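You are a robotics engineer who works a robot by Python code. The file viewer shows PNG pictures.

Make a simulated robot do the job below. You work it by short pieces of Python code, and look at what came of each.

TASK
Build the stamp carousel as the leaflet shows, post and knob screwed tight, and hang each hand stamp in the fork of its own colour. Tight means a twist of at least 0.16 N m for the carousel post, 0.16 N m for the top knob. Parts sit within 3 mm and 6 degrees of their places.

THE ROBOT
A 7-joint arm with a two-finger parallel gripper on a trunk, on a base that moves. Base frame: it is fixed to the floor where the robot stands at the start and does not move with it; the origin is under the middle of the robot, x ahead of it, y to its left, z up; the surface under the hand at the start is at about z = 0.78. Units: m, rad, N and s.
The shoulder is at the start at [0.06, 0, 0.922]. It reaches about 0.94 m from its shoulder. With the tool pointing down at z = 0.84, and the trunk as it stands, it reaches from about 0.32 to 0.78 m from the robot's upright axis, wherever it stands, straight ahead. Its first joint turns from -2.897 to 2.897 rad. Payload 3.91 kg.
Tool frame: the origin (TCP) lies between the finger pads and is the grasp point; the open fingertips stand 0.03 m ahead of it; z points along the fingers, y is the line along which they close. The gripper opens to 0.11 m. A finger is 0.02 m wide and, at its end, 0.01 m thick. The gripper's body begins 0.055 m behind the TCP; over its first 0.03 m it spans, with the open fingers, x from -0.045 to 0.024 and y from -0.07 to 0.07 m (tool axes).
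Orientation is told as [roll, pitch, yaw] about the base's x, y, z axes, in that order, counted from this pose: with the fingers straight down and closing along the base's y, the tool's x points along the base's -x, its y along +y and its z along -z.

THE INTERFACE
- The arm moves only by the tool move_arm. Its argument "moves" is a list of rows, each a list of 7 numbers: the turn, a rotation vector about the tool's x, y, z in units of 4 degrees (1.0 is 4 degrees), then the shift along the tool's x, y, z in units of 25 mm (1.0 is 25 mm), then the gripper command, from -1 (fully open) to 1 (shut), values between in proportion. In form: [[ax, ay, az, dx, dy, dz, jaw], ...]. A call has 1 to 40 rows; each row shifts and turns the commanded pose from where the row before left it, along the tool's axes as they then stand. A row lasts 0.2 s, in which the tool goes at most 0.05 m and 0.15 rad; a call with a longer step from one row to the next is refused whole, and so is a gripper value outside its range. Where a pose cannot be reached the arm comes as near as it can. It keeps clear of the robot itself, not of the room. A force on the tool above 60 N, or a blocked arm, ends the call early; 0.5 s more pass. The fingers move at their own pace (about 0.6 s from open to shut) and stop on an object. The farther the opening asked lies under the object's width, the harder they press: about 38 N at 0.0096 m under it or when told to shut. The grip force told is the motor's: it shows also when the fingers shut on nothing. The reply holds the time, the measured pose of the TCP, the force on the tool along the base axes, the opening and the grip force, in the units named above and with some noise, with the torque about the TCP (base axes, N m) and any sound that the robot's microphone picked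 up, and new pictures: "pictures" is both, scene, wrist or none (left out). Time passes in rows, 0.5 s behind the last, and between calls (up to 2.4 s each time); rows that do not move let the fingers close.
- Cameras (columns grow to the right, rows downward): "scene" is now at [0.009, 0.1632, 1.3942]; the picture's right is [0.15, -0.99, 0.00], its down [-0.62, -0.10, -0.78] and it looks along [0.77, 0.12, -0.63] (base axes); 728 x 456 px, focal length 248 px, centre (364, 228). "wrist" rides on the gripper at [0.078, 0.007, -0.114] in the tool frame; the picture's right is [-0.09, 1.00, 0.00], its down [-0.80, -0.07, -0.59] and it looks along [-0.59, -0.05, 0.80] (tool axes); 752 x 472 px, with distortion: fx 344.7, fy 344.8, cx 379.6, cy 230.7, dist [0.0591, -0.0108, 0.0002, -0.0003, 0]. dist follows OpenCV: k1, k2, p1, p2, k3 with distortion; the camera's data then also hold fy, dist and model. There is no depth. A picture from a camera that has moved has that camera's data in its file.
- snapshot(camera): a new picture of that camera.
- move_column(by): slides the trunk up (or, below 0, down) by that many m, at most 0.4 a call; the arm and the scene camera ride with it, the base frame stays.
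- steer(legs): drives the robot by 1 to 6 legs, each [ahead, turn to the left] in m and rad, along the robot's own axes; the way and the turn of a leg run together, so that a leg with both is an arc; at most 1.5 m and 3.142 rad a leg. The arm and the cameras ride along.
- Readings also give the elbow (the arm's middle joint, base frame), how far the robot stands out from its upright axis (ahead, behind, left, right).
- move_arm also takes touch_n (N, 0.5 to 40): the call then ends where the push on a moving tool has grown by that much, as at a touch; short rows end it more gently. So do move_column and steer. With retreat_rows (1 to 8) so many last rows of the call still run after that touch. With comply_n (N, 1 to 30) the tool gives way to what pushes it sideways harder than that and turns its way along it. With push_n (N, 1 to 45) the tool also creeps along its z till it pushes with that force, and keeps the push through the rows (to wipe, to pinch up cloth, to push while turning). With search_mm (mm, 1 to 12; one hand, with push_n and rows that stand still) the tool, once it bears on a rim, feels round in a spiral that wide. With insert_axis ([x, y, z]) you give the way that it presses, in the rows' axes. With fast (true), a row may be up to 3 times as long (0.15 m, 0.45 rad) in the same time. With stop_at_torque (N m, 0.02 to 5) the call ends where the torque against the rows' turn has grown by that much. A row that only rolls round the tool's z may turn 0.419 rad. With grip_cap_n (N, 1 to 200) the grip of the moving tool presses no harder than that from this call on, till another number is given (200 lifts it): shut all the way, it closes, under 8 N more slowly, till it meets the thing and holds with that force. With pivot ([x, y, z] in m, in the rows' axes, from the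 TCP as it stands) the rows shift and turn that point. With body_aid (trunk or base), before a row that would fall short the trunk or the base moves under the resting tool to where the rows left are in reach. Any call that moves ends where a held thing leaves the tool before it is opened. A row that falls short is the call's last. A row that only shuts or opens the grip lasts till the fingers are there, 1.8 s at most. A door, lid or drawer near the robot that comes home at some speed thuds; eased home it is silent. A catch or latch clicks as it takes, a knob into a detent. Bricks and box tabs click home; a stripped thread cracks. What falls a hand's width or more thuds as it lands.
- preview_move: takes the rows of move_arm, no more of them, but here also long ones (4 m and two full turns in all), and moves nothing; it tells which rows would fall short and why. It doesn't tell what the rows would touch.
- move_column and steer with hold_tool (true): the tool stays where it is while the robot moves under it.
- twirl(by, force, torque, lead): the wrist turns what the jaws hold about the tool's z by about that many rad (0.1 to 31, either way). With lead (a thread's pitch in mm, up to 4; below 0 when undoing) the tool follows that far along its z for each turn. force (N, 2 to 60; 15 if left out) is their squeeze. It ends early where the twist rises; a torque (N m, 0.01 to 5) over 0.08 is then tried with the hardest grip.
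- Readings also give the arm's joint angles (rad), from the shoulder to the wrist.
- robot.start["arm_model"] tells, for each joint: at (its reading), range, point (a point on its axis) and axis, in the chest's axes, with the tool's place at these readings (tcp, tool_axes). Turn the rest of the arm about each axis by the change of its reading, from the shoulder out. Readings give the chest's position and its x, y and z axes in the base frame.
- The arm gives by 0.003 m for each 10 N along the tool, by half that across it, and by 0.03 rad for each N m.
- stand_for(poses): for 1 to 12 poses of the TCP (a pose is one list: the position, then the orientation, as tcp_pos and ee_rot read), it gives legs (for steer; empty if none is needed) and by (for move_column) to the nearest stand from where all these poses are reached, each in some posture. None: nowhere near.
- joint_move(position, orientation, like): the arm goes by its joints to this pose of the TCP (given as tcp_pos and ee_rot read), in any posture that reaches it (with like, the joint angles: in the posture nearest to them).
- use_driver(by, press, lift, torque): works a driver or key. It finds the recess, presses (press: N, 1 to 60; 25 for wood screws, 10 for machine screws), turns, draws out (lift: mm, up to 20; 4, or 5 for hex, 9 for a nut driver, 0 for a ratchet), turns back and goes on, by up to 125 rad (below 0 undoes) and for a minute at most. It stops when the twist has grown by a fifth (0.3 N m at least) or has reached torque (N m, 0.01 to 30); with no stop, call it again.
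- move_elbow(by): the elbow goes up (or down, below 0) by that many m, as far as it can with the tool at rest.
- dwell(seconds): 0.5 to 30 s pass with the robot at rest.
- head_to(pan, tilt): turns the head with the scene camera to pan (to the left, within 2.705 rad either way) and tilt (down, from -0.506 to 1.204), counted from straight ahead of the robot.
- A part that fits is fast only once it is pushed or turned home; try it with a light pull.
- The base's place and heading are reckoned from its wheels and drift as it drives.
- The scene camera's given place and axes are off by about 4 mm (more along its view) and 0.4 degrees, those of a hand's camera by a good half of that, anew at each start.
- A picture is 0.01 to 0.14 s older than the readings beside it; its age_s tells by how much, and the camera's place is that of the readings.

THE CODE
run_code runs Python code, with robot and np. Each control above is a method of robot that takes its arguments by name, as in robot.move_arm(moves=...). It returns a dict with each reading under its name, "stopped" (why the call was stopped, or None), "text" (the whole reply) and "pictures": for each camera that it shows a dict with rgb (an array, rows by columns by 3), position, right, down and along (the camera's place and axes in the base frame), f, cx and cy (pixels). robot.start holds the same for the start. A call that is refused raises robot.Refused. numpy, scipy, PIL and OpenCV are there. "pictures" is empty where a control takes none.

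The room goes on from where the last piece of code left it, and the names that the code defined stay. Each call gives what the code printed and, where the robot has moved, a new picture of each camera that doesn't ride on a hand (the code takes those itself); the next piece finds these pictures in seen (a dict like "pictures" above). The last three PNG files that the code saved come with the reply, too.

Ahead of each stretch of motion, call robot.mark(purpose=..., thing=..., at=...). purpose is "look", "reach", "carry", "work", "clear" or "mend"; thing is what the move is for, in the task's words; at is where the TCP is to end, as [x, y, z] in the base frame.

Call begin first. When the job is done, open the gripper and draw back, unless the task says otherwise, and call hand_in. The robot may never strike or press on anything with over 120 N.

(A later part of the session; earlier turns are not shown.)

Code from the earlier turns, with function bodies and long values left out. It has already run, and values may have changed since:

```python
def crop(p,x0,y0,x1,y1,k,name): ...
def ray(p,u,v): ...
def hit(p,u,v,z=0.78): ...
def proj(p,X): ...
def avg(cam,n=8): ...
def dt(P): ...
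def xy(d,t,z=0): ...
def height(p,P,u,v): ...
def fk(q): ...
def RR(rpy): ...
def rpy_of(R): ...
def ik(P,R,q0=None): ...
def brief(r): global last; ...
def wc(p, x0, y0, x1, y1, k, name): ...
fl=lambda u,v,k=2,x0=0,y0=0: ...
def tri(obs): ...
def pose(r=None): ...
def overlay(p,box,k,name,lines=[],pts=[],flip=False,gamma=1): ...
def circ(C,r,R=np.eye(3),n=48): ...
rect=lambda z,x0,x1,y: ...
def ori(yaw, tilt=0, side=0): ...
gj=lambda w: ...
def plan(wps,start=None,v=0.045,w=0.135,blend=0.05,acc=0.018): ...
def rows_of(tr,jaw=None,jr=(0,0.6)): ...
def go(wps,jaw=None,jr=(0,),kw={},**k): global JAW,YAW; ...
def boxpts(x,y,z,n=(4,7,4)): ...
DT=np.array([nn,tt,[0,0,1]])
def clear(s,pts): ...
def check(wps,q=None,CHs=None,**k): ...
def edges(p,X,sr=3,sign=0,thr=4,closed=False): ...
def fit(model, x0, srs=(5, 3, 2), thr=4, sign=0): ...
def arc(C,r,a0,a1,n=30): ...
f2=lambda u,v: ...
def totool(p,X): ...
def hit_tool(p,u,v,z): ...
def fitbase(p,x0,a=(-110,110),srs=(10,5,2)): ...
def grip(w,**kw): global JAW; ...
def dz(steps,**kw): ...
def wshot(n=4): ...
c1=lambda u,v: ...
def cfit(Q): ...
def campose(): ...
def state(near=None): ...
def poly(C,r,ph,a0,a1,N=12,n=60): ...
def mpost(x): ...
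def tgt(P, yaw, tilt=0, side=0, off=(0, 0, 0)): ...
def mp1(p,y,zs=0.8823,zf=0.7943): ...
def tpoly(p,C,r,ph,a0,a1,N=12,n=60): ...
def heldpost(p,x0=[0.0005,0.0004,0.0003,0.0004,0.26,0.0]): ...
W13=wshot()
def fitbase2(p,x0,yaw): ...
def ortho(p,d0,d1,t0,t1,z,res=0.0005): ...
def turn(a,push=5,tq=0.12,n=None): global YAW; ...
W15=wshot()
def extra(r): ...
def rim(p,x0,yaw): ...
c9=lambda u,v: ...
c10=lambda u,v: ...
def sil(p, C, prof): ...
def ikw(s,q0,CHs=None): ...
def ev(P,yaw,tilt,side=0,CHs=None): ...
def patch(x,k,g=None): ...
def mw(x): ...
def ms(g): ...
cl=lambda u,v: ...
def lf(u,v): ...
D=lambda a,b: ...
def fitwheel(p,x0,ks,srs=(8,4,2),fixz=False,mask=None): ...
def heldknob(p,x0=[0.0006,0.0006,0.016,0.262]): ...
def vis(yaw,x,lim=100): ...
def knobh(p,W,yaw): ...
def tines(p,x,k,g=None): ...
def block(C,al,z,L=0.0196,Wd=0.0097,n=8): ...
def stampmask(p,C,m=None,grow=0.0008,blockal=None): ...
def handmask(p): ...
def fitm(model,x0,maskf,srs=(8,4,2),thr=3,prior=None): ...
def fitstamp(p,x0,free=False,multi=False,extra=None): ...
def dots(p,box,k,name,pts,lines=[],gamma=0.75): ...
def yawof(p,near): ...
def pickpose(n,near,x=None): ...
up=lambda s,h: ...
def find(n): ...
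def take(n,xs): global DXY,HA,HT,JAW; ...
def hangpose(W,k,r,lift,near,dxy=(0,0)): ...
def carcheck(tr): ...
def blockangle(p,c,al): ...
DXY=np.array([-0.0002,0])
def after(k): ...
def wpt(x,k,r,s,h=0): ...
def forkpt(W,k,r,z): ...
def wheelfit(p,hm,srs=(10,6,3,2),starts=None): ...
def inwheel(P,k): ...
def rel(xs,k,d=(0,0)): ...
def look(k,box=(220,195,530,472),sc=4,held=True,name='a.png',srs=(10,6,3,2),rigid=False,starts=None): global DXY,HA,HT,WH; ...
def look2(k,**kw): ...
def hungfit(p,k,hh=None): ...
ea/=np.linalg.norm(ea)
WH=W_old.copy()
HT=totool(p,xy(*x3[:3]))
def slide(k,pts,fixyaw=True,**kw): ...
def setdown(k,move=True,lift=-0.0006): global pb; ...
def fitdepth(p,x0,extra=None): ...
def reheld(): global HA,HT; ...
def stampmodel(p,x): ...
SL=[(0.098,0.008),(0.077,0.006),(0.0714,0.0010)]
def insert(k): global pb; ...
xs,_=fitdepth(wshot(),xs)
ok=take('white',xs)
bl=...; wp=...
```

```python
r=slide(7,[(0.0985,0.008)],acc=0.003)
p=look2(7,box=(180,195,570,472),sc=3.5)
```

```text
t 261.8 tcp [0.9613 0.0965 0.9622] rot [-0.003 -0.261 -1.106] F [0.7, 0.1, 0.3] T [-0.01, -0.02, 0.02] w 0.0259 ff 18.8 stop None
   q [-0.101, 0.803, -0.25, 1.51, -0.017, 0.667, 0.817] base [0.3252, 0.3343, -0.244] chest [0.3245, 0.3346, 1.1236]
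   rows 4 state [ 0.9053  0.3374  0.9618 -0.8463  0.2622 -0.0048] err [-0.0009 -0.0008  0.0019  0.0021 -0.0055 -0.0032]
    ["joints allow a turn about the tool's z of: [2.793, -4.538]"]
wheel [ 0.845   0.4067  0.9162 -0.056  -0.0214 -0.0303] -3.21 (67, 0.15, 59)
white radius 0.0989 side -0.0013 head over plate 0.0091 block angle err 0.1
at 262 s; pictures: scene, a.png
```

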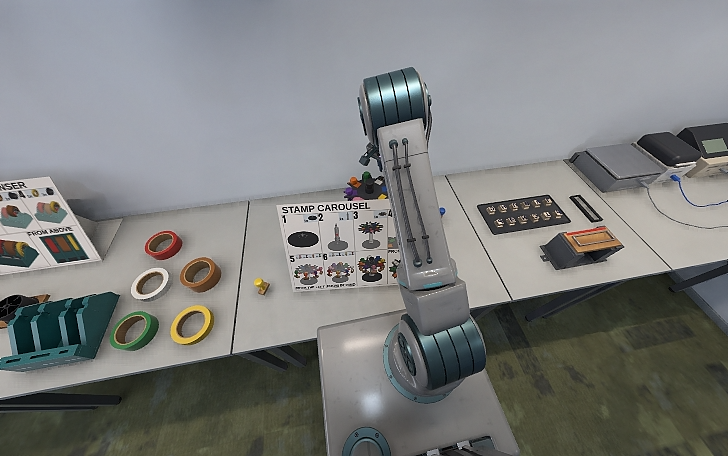

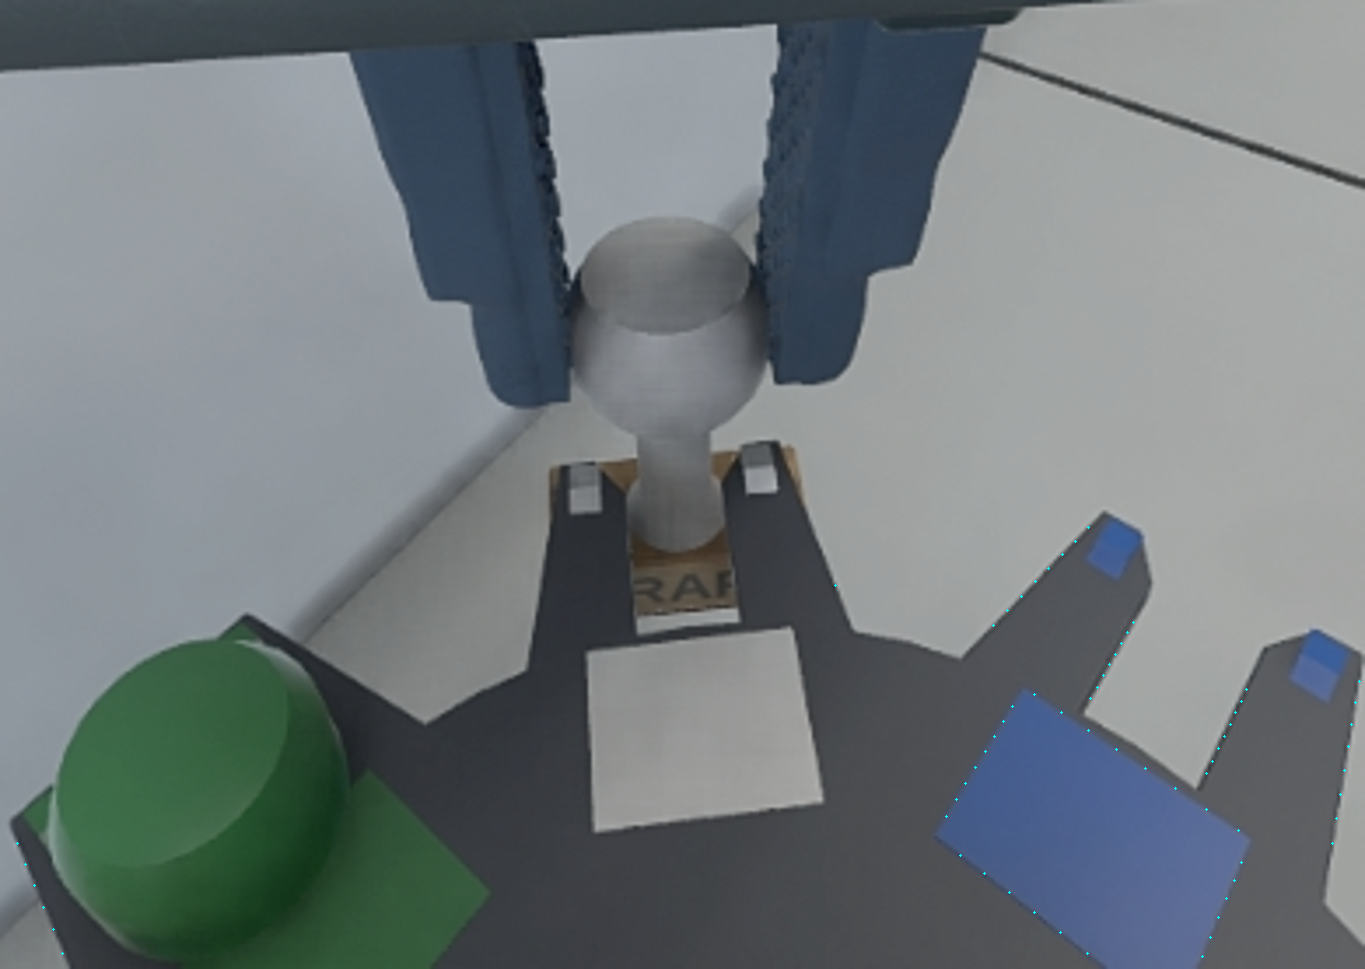

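```python
def proj(p,X):
    X=np.atleast_2d(X)-p['position']; c=np.stack([X@p['right'],X@p['down'],X@p['along']],1)
    x=c[:,0]/c[:,2]; y=c[:,1]/c[:,2]
    if 'dist' in p:
        k1,k2,p1,p2,k3=p['dist']; r2=np.minimum(x*x+y*y,3); g=1+k1*r2+k2*r2**2
        x,y=x*g+2*p1*x*y+p2*(r2+2*x*x),y*g+p1*(r2+2*y*y)+2*p2*x*y
    return np.stack([p['cx']+p['f']*x,p['cy']+p.get('fy',p['f'])*y],1)
p=look2(7,box=(180,195,570,472),sc=3.5,name='b.png')
SL0=SL; SL=[(0.094,0.008),(0.077,0.006),(0.0714,0.0008)]
done=insert(7); SL=SL0
```

```text
wheel [ 0.8449  0.4067  0.9157 -0.0547 -0.0214 -0.0391] -3.13 (141, 0.12, 127)
white radius 0.0990 side -0.0014 head over plate 0.0090 block angle err 0.0
t 263.4 tcp [0.9497 0.1217 0.9539] rot [-0.006 -0.263 -1.106] F [-0.1, -0.5, -1.2] T [-0.05, -0.04, 0.0] w 0.0259 ff 18.4 stop None
   q [-0.154, 0.778, -0.265, 1.59, -0.023, 0.618, 0.86] base [0.3252, 0.3343, -0.244] chest [0.3245, 0.3346, 1.1236]
   rows 7 state [ 0.8882  0.3583  0.9545 -0.8472  0.264  -0.006 ] err [ 0.0005 -0.0003  0.0014 -0.0009  0.0018 -0.0012]
    ["joints allow a turn about the tool's z of: [2.967, -4.538]"]
wheel [ 0.8445  0.4076  0.9158 -0.0516 -0.0205 -0.0341] -2.95 (147, 0.18, 139)
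white radius 0.0729 side -0.0004 head over plate 0.0022 block angle err -0.2
NOT RELEASED
at 263 s; pictures: scene, b.png, a.png
```

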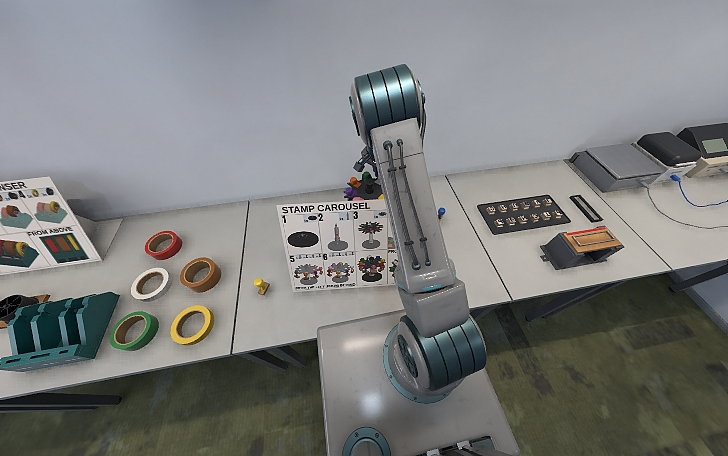

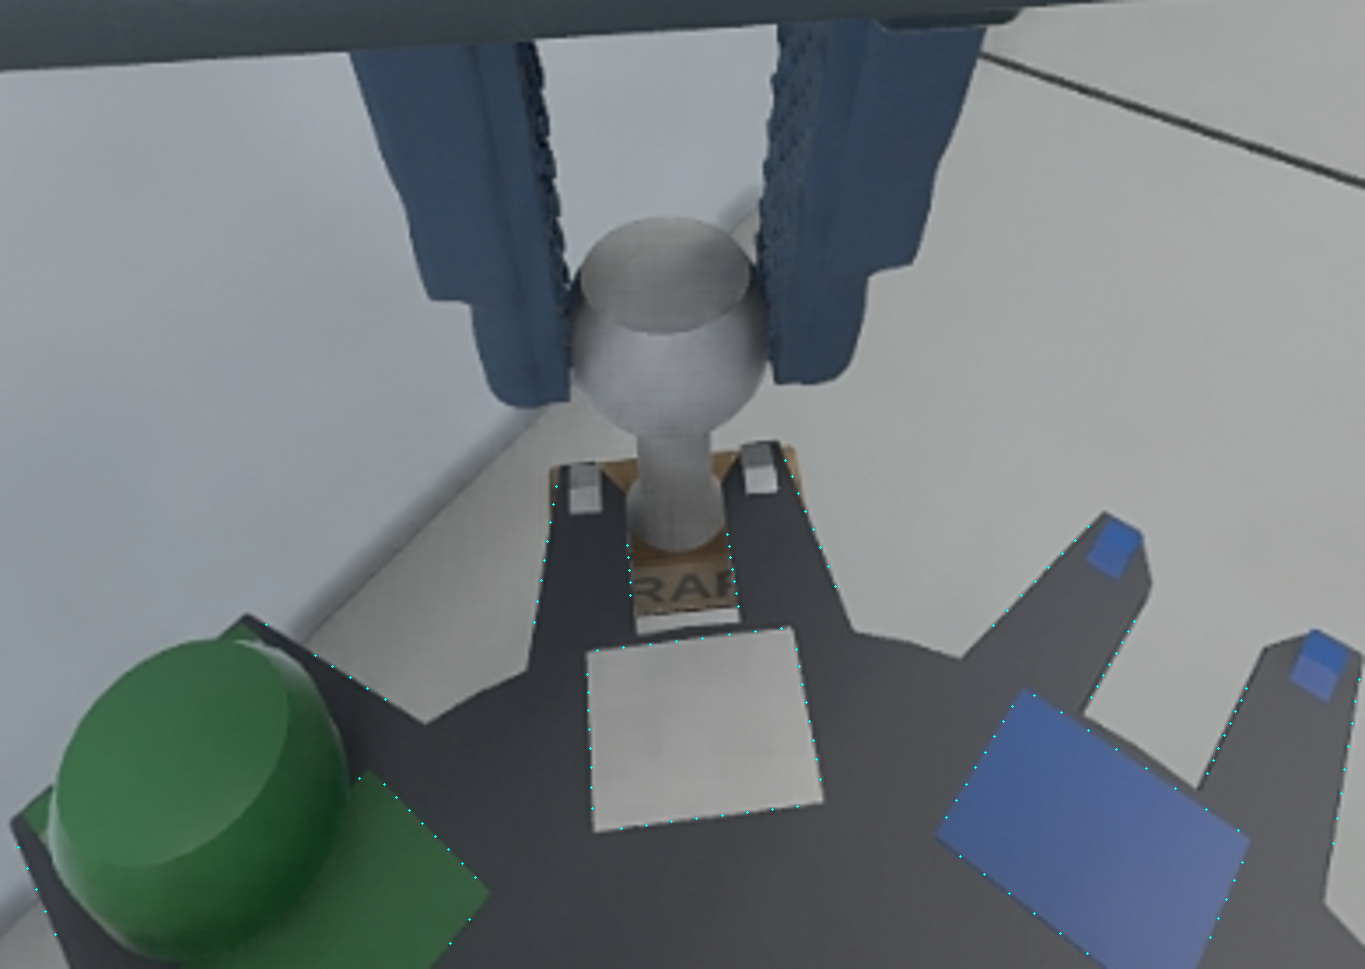

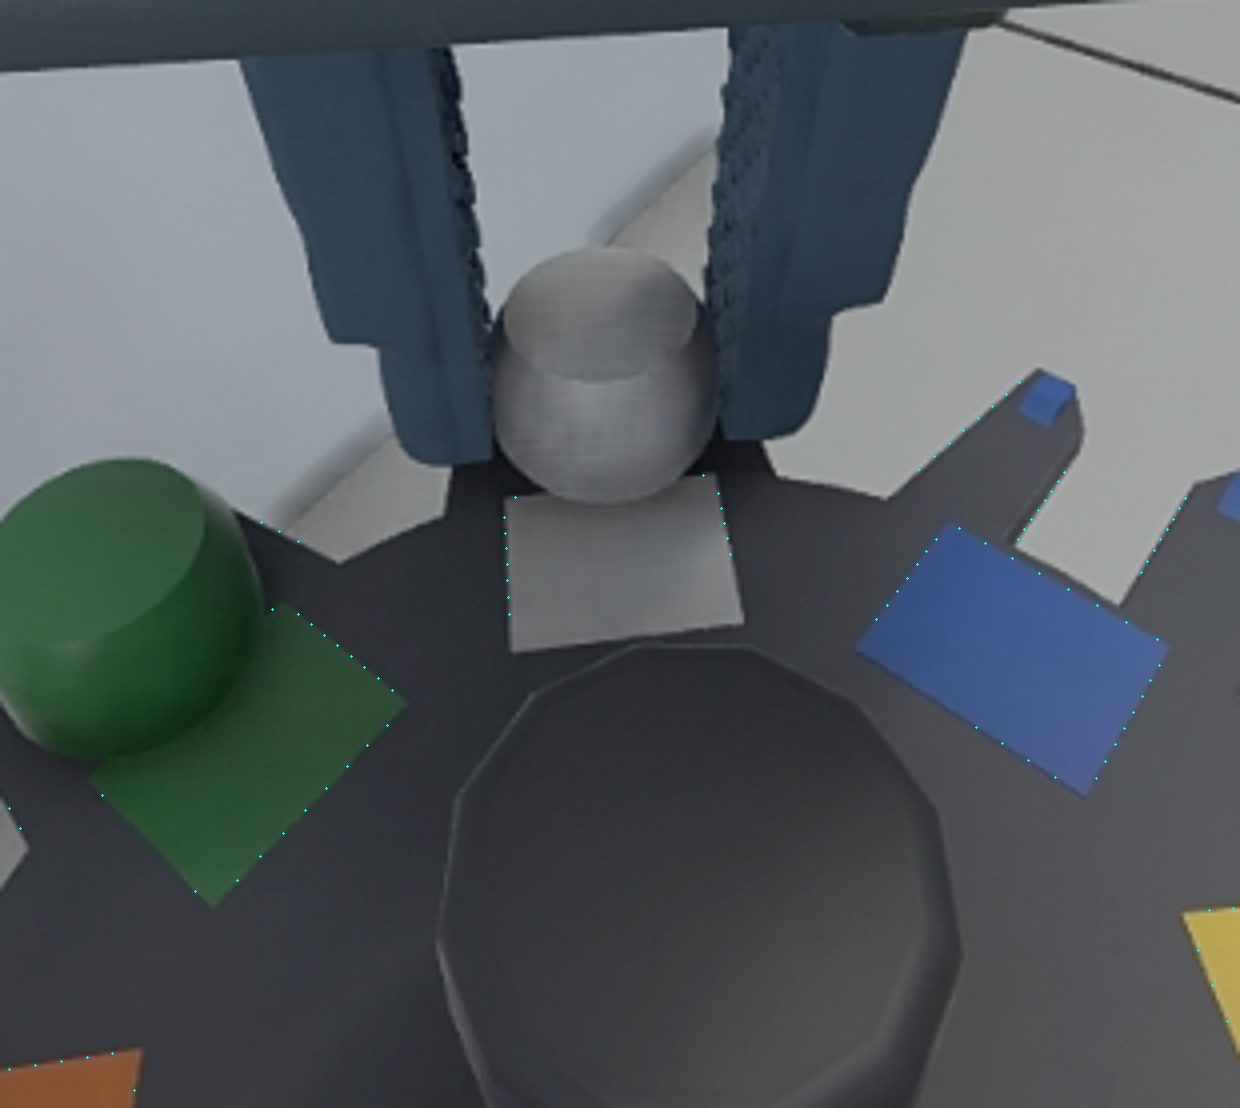

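```python
r=slide(7,[(0.0719,0.0)],fixyaw=False,acc=0.002); pb=look2(7)
setdown(7,move=False)
SL=[(0.098,0.008),(0.077,0.0055),(0.0708,0.0)]
```

```text
t 264.3 tcp [0.9499 0.1215 0.9506] rot [-0.006 -0.265 -1.106] F [1.9, -2.1, -0.6] T [-0.09, -0.03, 0.01] w 0.0259 ff 17.8 stop None
   q [-0.157, 0.782, -0.267, 1.593, -0.024, 0.609, 0.864] base [0.3252, 0.3343, -0.244] chest [0.3245, 0.3344, 1.1236]
   rows 3 state [ 0.8874  0.3588  0.9518 -0.8478  0.2657 -0.0057] err [-0.0004 -0.0003 -0.0005 -0.0006  0.0017  0.0003]
    ["joints allow a turn about the tool's z of: [2.967, -4.538]"]
wheel [ 0.8443  0.4081  0.9159 -0.0473 -0.0407 -0.0075] -2.71 (142, 0.19, 132)
white radius 0.0725 side -0.0010 head over plate 0.0018 block angle err -0.5
t 265.0 tcp [0.9492 0.123  0.9514] rot [-0.006 -0.267 -1.105] F [-0.4, -0.6, 0.4] T [0.02, -0.01, -0.03] w 0.0358 ff 0.0 stop None
   q [-0.161, 0.782, -0.267, 1.597, -0.024, 0.607, 0.866] base [0.3252, 0.3343, -0.244] chest [0.3244, 0.3345, 1.1236]
at 265 s; pictures: scene, a.png
```

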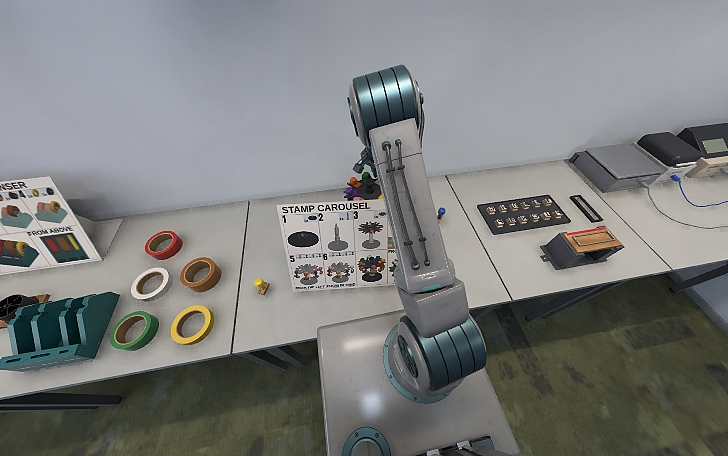

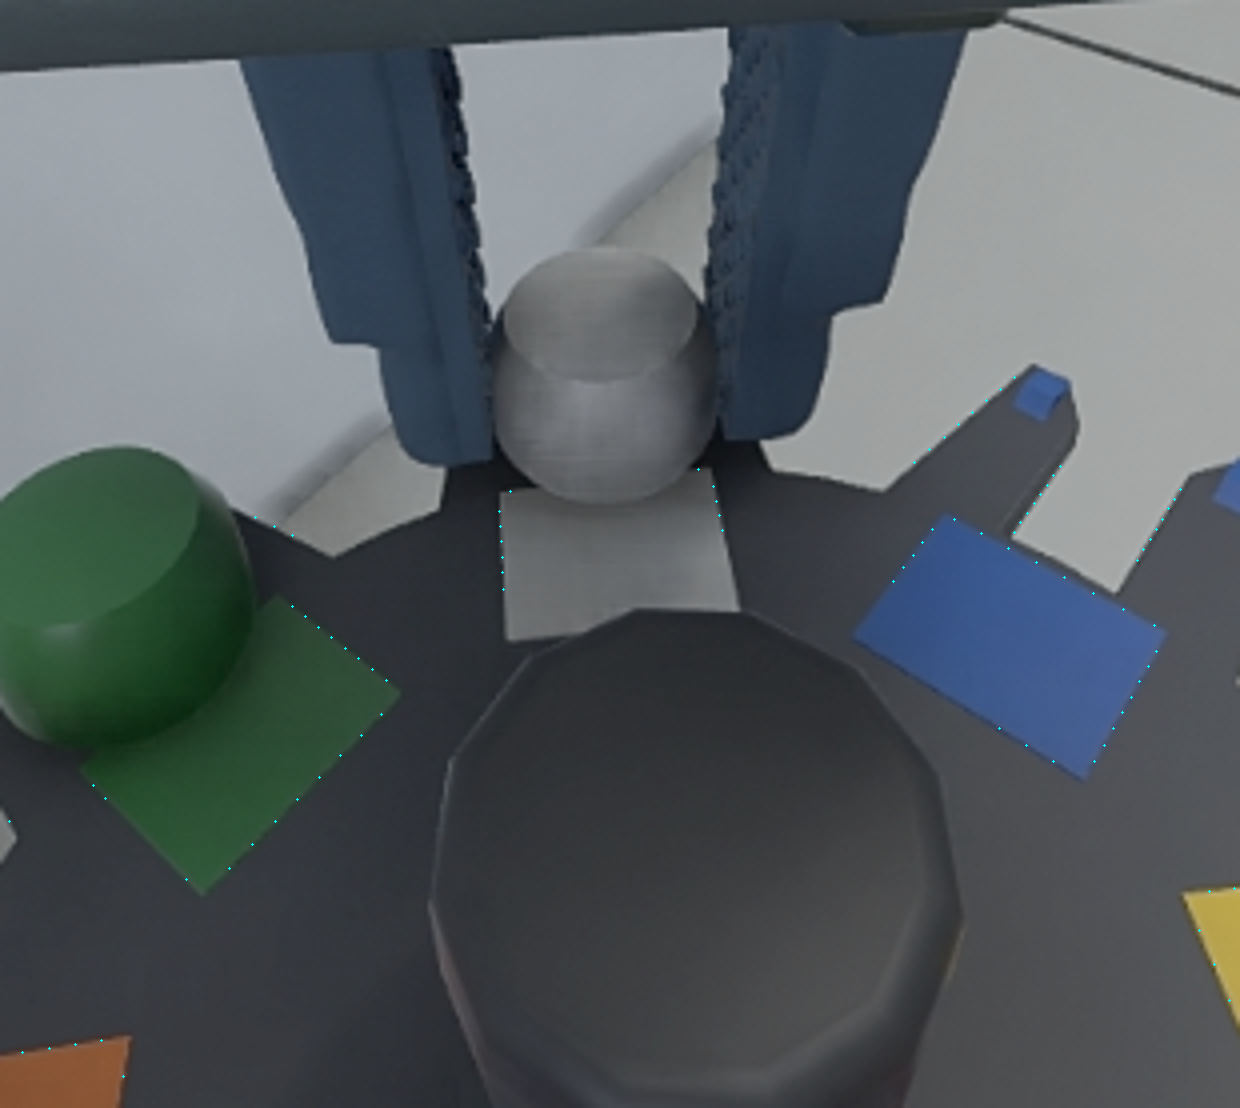

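```python
p=after(7); hungfit(p,0)
s=state()
for tl in (0,8):
    TILT=np.radians(tl); a=pickpose('blue',-130)
    wp=[up(s,0.07),up(a,0.15)+[0.015,0,0,0.2,0,0],up(a,0.06)]; bl=[0.035,0.06]
    q,tr=check(wp+[a],blend=bl+[0.01],acc=0.013); t=robot.preview_move(moves=rows_of(tr))['text']; print(t)
```

```text
wheel [ 0.8426  0.4074  0.9166 -0.0433 -0.0314 -0.0185] -2.48 (155, 0.13, 148)
white hangs at radius 0.0728 side -0.0010 (top r 0.0109) (47, 0.15)
green hangs at radius 0.0725 side 0.0004 (top r 0.0108) (45, 0.1)
n 17 min hand-leaflet, arm-leaflet, wall, -ikerr [ 0.0846  0.0895  0.0506 -0.    ] at [ 9 17  0  0] q end [ 0.19  0.94 -0.46  1.68  0.62  0.67  1.3 ] q7 0.81 1.36
every row is in reach
n 17 min hand-leaflet, arm-leaflet, wall, -ikerr [ 0.084   0.0814  0.0506 -0.    ] at [ 9 17  0  0] q end [ 0.1   0.97 -0.52  1.65  0.46  0.68  1.49] q7 0.81 1.53
every row is in reach
at 265 s; pictures: scene, a.png
```

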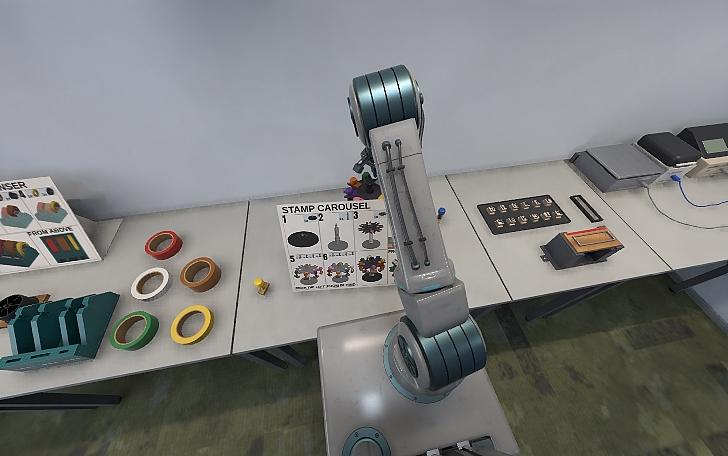

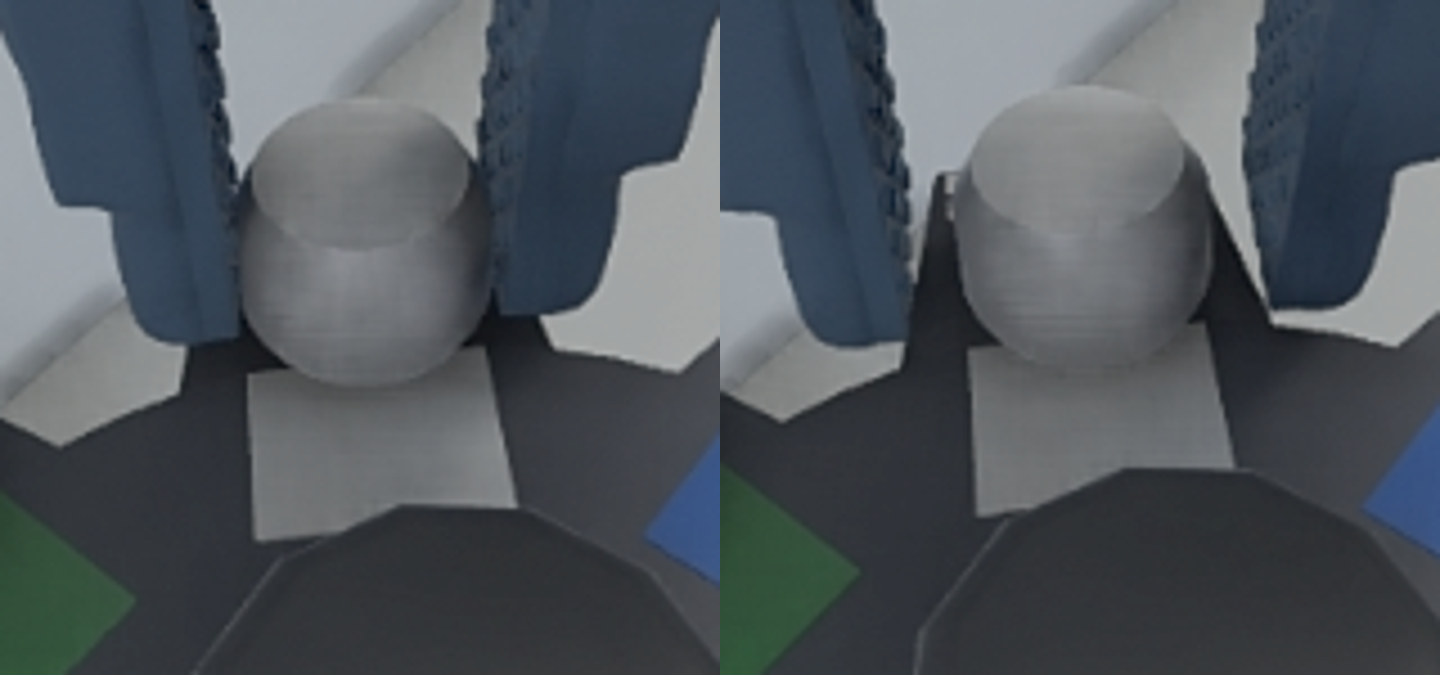

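```python
SL=[(0.098,0.008),(0.077,0.0055),(0.0720,0.0006)]
def insert(k):
    global pb
    r=slide(k,SL); pb=look2(k)
    c=dt(pb['T']+pb['R']@HT); e=inwheel([c[0]+DXY[0],c[1]+DXY[1],c[2]-0.018],k)
    if r['stopped'] is None and 0.0695<e[0]<0.0734 and abs(e[1])<0.0016 and -0.0015<e[2]<0.0026: setdown(k,move=False); return True
    print('NOT RELEASED'); return False
robot.mark(purpose='reach',thing='blue hand stamp',at=list(xy(*a[:3])))
r=go(wp,jaw=0.046,jr=(0.25,),blend=bl,acc=0.012)
```

```text
t 268.5 tcp [ 0.7797 -0.0501  0.918 ] rot [-0.001 -0.134 -2.522] F [-0.3, -0.5, 0.3] T [0.02, -0.01, 0.01] w 0.0456 ff 0.1 stop None
   q [0.108, 0.853, -0.503, 1.658, 0.354, 0.764, 1.553] base [0.3252, 0.3343, -0.244] chest [0.3245, 0.3346, 1.1235]
   rows 16 state [ 0.7672  0.1503  0.9166 -2.264   0.1346 -0.0023] err [ 0.0024  0.0015 -0.0032  0.005  -0.005  -0.0023]
    ["joints allow a turn about the tool's z of: [1.92, -5.585]"]
at 269 s; pictures: scene
```

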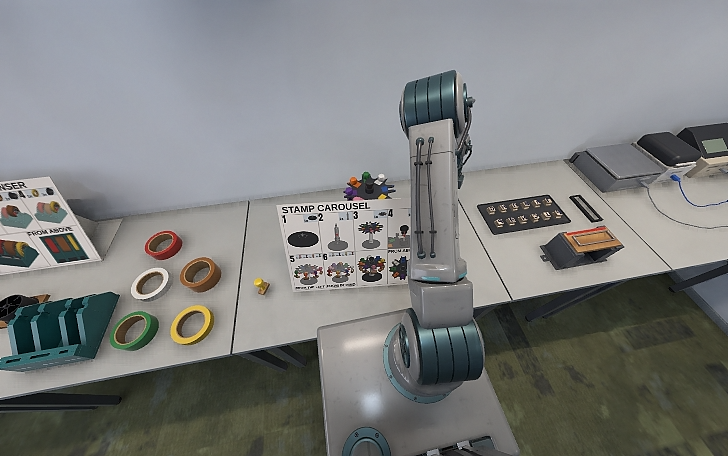

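```python
xs=find('blue'); xs,_=fitdepth(wshot(),xs)
```

```text
stamp [ 0.7636  0.1423  0.8445 -0.6822  0.      0.    ] deg -39.1 (92, 0.46, 62)
depthfit [ 0.7625  0.1411  0.8413 -0.6928 -0.0003  0.0001] -39.7 (135, 0.18, 103)
at 269 s; pictures: a.png
```

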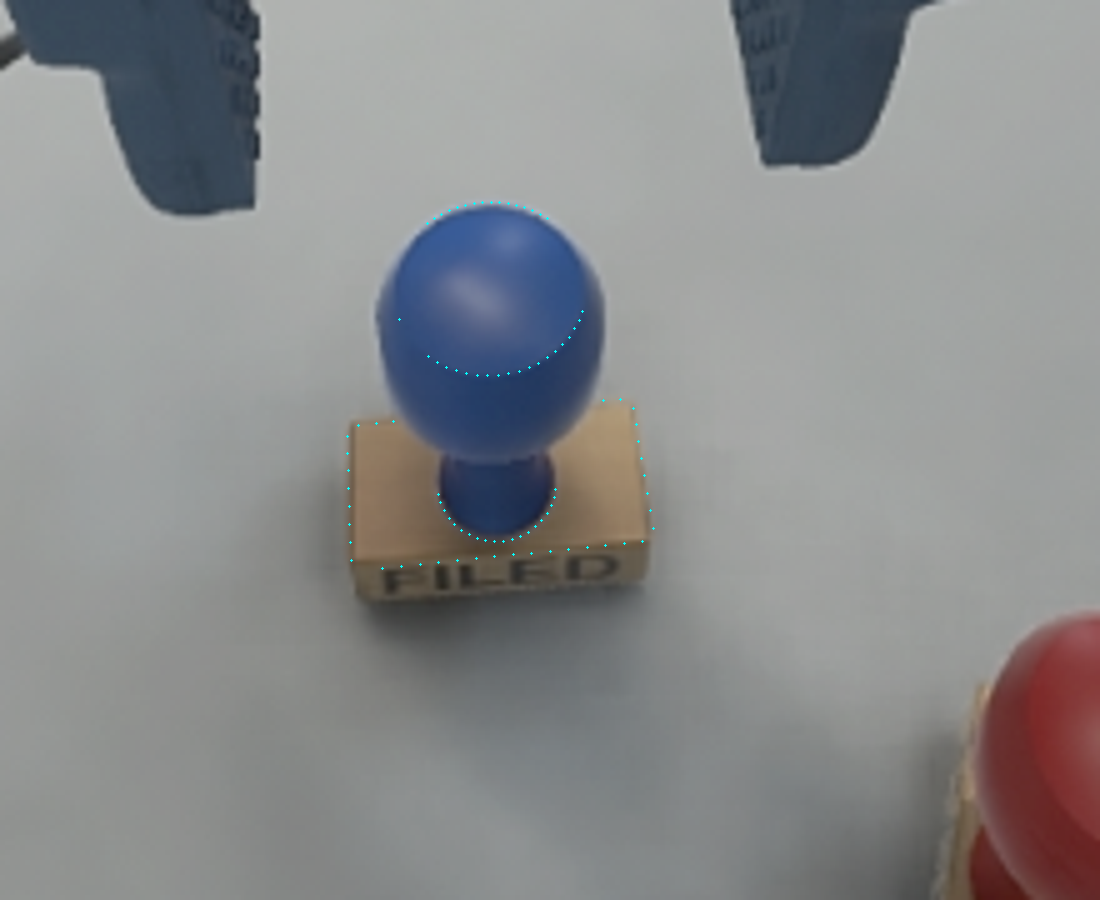

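```python
GO=(0,0,0.027)
ok=take('blue',xs)
if ok:
    reheld()
    b=hangpose(WH,6,0.106,0.008,-1.6); s=state()
    wp=[up(s,0.105),hangpose(WH,6,0.15,0.009,-1.6),b]; bl=[0.04,0.02]
    q,tr=check(wp,blend=bl,acc=0.009); carcheck(tr)
    robot.mark(purpose='carry',thing='blue hand stamp',at=list(xy(*hangpose(WH,6,0.072,0,-1.6)[:3])))
    r=go(wp,blend=bl,acc=0.009)
```

```text
t 270.1 tcp [ 0.776  -0.0578  0.8616] rot [ 0.    -0.138 -2.523] F [1.0, -0.1, 0.9] T [0.02, -0.01, -0.02] w 0.0456 ff 0.1 stop None
   q [0.15, 0.96, -0.463, 1.637, 0.391, 0.675, 1.527] base [0.3252, 0.3343, -0.244] chest [0.3243, 0.3346, 1.1235]
   rows 6 state [ 0.7635  0.1409  0.8603 -2.2635  0.14   -0.0029] err [-0.0006 -0.003   0.0015  0.0001  0.0004 -0.0029]
    ["joints allow a turn about the tool's z of: [1.92, -5.585]"]
stamp [ 0.7608  0.1401  0.8413 -0.7227  0.      0.    ] deg -41.4 (87, 0.23, 72)
equator in tool [ 0.0017 -0.0015  0.0284]
t 271.4 tcp [ 0.7752 -0.0556  0.8614] rot [-0.002 -0.138 -2.523] F [-0.1, 0.2, 0.4] T [0.0, -0.01, -0.02] w 0.026 ff 18.8 stop None
   q [0.148, 0.956, -0.463, 1.646, 0.391, 0.67, 1.527] base [0.3252, 0.3343, -0.244] chest [0.3244, 0.3346, 1.1235]
stamp [ 0.7613  0.1407  0.8413 -0.7141  0.     -0.0002] deg -40.9 (88, 0.19, 82)
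held [-0.      0.0005  0.0192] 88.85803309795742
depthfit [ 0.7621  0.1415  0.8427 -0.7101 -0.0002 -0.0005] -40.7 (137, 0.19, 126)
held [0.0009 0.0006 0.0176] 89.08228330850774
n 13 min hand-leaflet, arm-leaflet, wall, -ikerr [ 0.0821  0.0832  0.0986 -0.    ] at [ 6  0 13  1] q end [-0.16  0.77 -0.46  1.63  0.24  0.79  1.27] q7 1.22 1.54
radius, stamp bottom z: [(0.278, 0.779), (0.278, 0.785), (0.278, 0.799), (0.278, 0.821), (0.277, 0.852), (0.26, 0.88), (0.235, 0.883), (0.211, 0.883), (0.187, 0.883), (0.166, 0.883), (0.143, 0.882), (0.122, 0.881), (0.11, 0.881), (0.105, 0.881)]
t 274.4 tcp [0.8896 0.0816 0.962 ] rot [-0.003 -0.141 -1.855] F [1.2, 0.2, -0.8] T [-0.03, 0.01, -0.04] w 0.026 ff 18.6 stop None
   q [-0.124, 0.759, -0.393, 1.623, 0.182, 0.789, 1.318] base [0.3252, 0.3343, -0.244] chest [0.3245, 0.3346, 1.1235]
   rows 13 state [ 0.8382  0.3042  0.9627 -1.5971  0.1401 -0.0028] err [-0.0001  0.0006  0.0005  0.001   0.0004 -0.0028]
    ["joints allow a turn about the tool's z of: [2.269, -5.236]"]
at 274 s; pictures: scene, a.png
```

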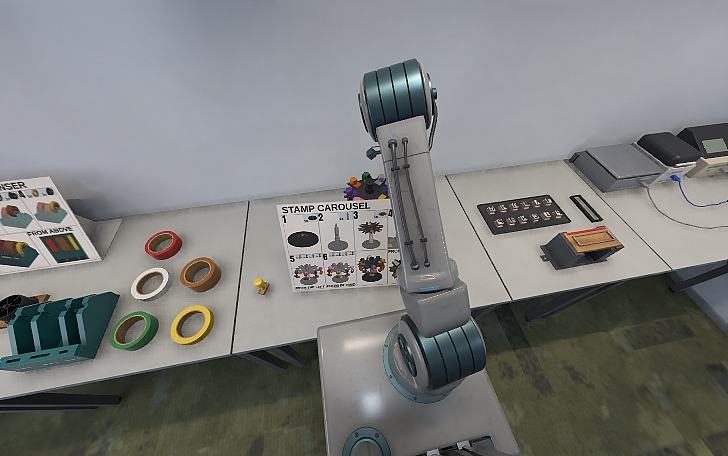

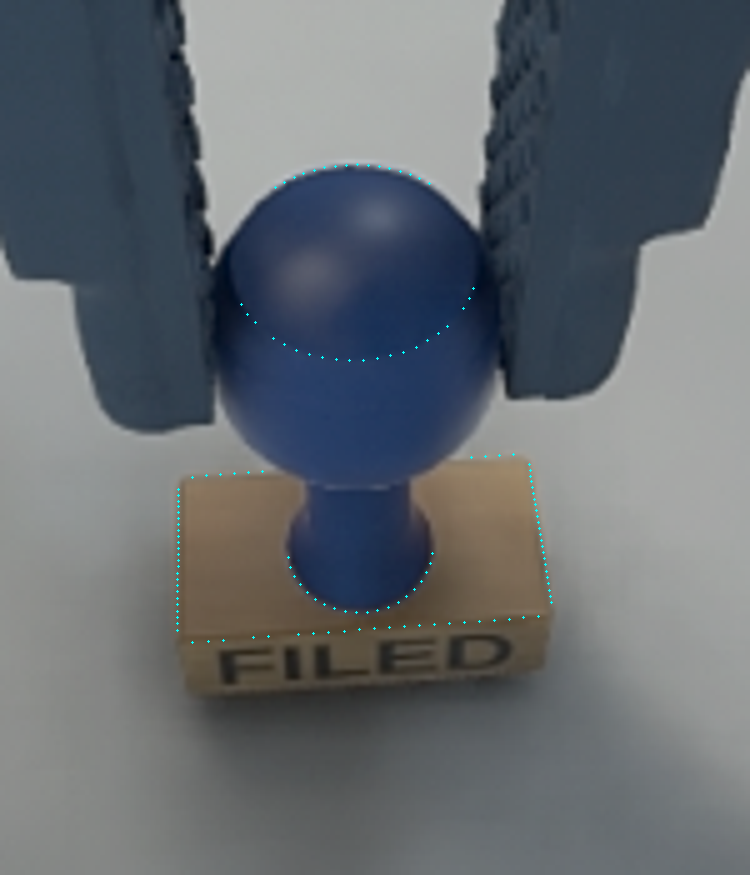

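```python
if ok: p=look(6,box=(180,195,570,472),sc=3.5)
```

```text
wheel [ 0.8426  0.4067  0.9165 -0.0454 -0.0332 -0.0312] -2.6 (130, 0.14, 119)
stamp [ 0.8387  0.3027  0.9451 -0.0472  0.     -0.0006] deg -2.7 (60, 0.14, 57)
slip [ 0.0001 -0.     -0.    ] -0.3
blue radius 0.1047 side 0.0006 head over plate 0.0072 block angle err 0.2
at 274 s; pictures: a.png
```

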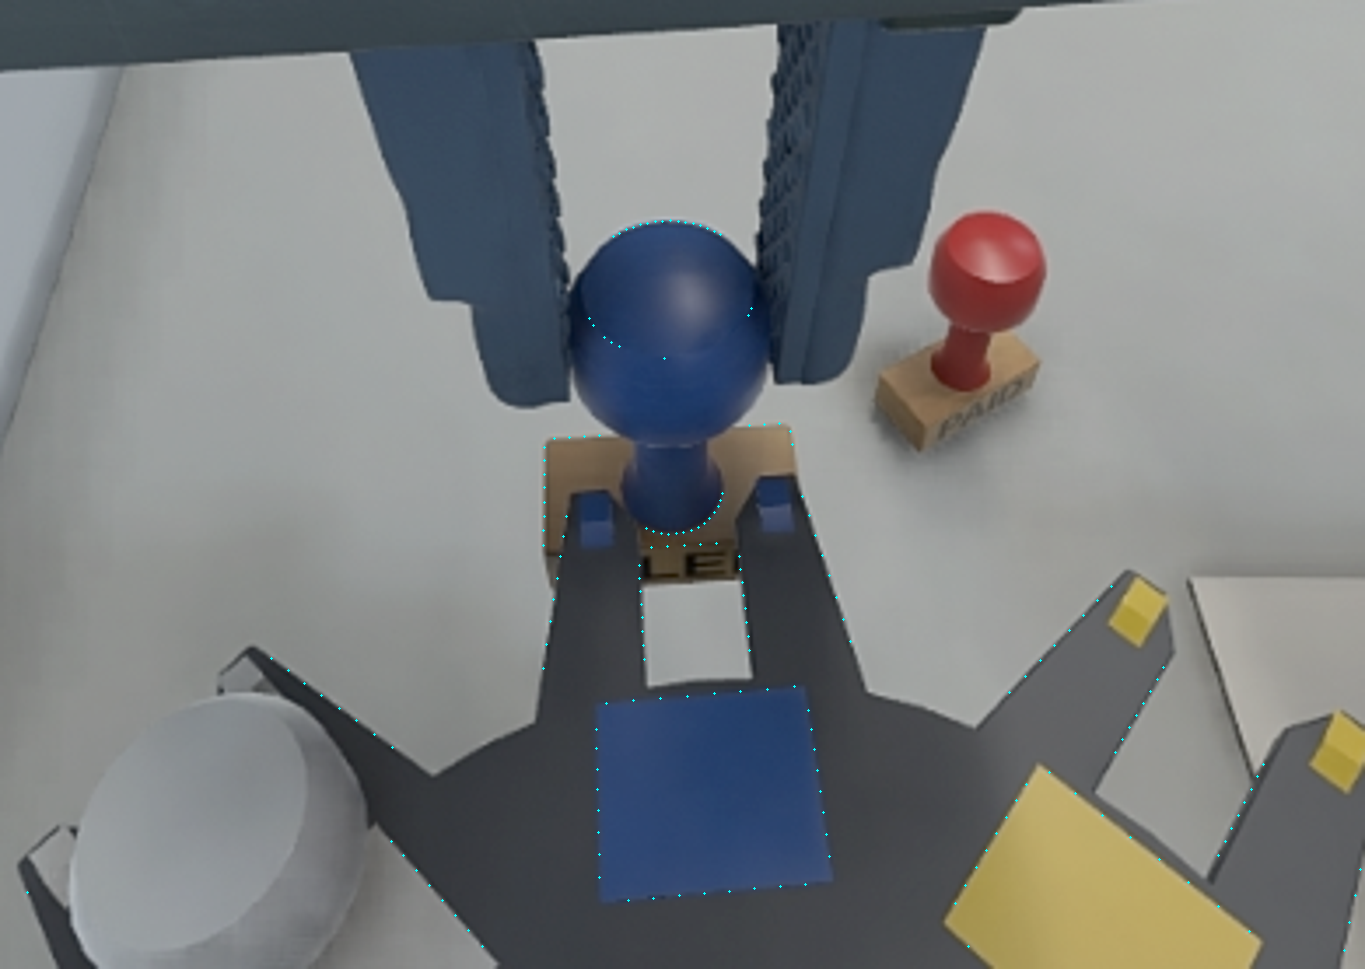

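```python
Wb=p
done=insert(6)
```

```text
t 276.3 tcp [0.8984 0.1116 0.9551] rot [-0.001 -0.141 -1.855] F [-0.5, -0.4, 0.0] T [-0.05, 0.01, 0.01] w 0.026 ff 18.8 stop None
   q [-0.183, 0.768, -0.393, 1.635, 0.185, 0.778, 1.374] base [0.3252, 0.3343, -0.244] chest [0.3245, 0.3346, 1.1235]
   rows 8 state [ 0.8389  0.3361  0.9543 -1.595   0.14   -0.0024] err [ 0.0001 -0.0005 -0.0007  0.0022 -0.      0.0004]
    ["joints allow a turn about the tool's z of: [2.269, -5.236]"]
wheel [ 0.8417  0.4075  0.9153 -0.0329 -0.0303 -0.0263] -1.89 (160, 0.12, 149)
blue radius 0.0732 side 0.0001 head over plate 0.0015 block angle err -0.4
t 276.8 tcp [0.8985 0.1118 0.955 ] rot [-0.001 -0.141 -1.855] F [0.1, 0.7, 0.3] T [0.02, 0.0, 0.01] w 0.0357 ff 0.1 stop None
   q [-0.185, 0.768, -0.394, 1.635, 0.185, 0.778, 1.375] base [0.3252, 0.3343, -0.244] chest [0.3244, 0.3347, 1.1235]
at 277 s; pictures: scene, a.png
```

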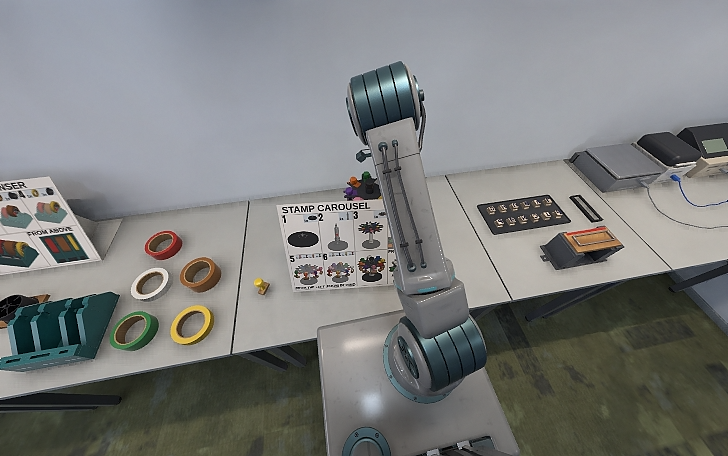

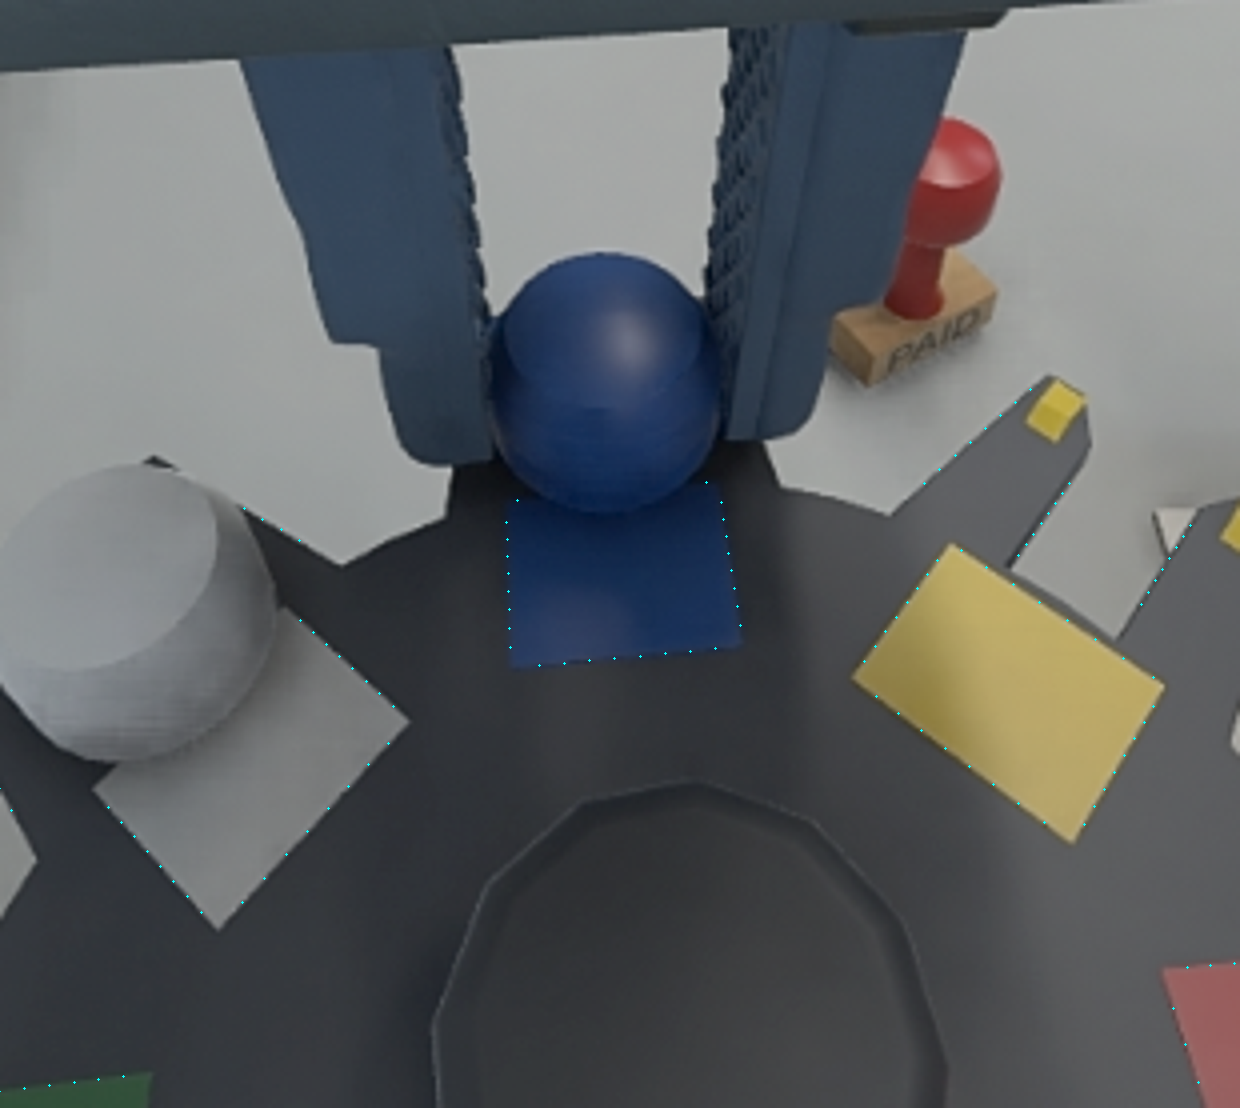

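```python
p=after(6); hungfit(p,7)
gf=np.array([0.7085,0.3647,0.783])
def onplane(p,uv,o,n):
    c0=dt(p['position']); d=DT@ray(p,*uv); return c0+d*((o-c0)@n)/(d@n)
print([onplane(W15,f2(*v),gf,ea) for v in ((1228,52),(1500,213))],[onplane(W13,f2(*v),gf,ea) for v in ((420,132),(450,190))])
for tl in (15,20,25):
    for k,ph in ((5,-137),(4,178),(4,-182)):
        P=forkpt(WH,k,0.106,0.934); print(tl,k,*ev(P,ph,tl))
for tl in (15,20,25): print(tl,'yellow',*ev([0.595,0.807,0.832],-115.4,tl),'red',*ev([0.75,0.224,0.832],114.7,tl),*ev([0.75,0.224,0.832],-65.3,tl)[:1])
```

```text
wheel [ 0.8416  0.4068  0.9151 -0.0369  0.0001  0.0015] -2.11 (163, 0.12, 151)
blue hangs at radius 0.0725 side 0.0003 (top r 0.0108) (48, 0.09)
white hangs at radius 0.0723 side -0.0011 (top r 0.0108) (45, 0.09)
[array([0.3113, 0.4046, 0.6247]), array([1.8613, 0.2489, 1.7257])] [array([0.686 , 0.367 , 0.8337]), array([0.7011, 0.3654, 0.8125])]
15 5 [0.018 0.071 0.113] 0.0 [-0.41  0.78 -0.67  1.78  0.32  0.91  2.04]
15 4 [0.028 0.048 0.121] 0.0 [ 0.49  0.75  0.66  1.83 -0.47  1.02 -2.7 ]
15 4 [0.028 0.048 0.121] 0.0 [-0.59  0.83 -0.84  1.83  0.64  1.09  2.64]
20 5 [0.025 0.078 0.105] 0.0 [-0.43  0.82 -0.69  1.72  0.27  0.98  2.09]
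20 4 [0.03  0.059 0.11 ] 0.0 [ 0.48  0.8   0.66  1.75 -0.45  1.13 -2.71]
20 4 [0.03  0.059 0.11 ] 0.0 [-0.57  0.88 -0.84  1.75  0.62  1.2   2.66]
25 5 [0.033 0.085 0.097] 0.0 [-0.45  0.87 -0.7   1.67  0.22  1.05  2.14]
25 4 [0.03 0.07 0.1 ] 0.0 [ 0.47  0.85  0.66  1.68 -0.44  1.24 -2.73]
25 4 [0.03 0.07 0.1 ] 0.0 [-0.55  0.93 -0.85  1.68  0.6   1.31  2.67]
15 yellow [0.041 0.096 0.32 ] 0.0 [-1.43  1.12 -0.78  1.59  0.75  1.05  2.42] red [0.093 0.095 0.168] 0.0 [ 0.83  0.98  0.51  1.67 -0.36  0.8  -2.18] [0.005 0.009 0.185]
20 yellow [0.048 0.104 0.315] 0.0 [-1.42  1.17 -0.79  1.5   0.71  1.16  2.47] red [0.103 0.108 0.164] 0.0 [ 0.85  1.02  0.53  1.61 -0.3   0.89 -2.25] [ 0.002 -0.001  0.188]
25 yellow [0.056 0.111 0.311] 0.0 [-1.41  1.22 -0.8   1.42  0.67  1.27  2.5 ] red [0.11  0.119 0.16 ] 0.0 [ 0.87  1.07  0.54  1.54 -0.25  0.99 -2.3 ] [ 0.003 -0.012  0.191]
at 277 s; pictures: a.png
```

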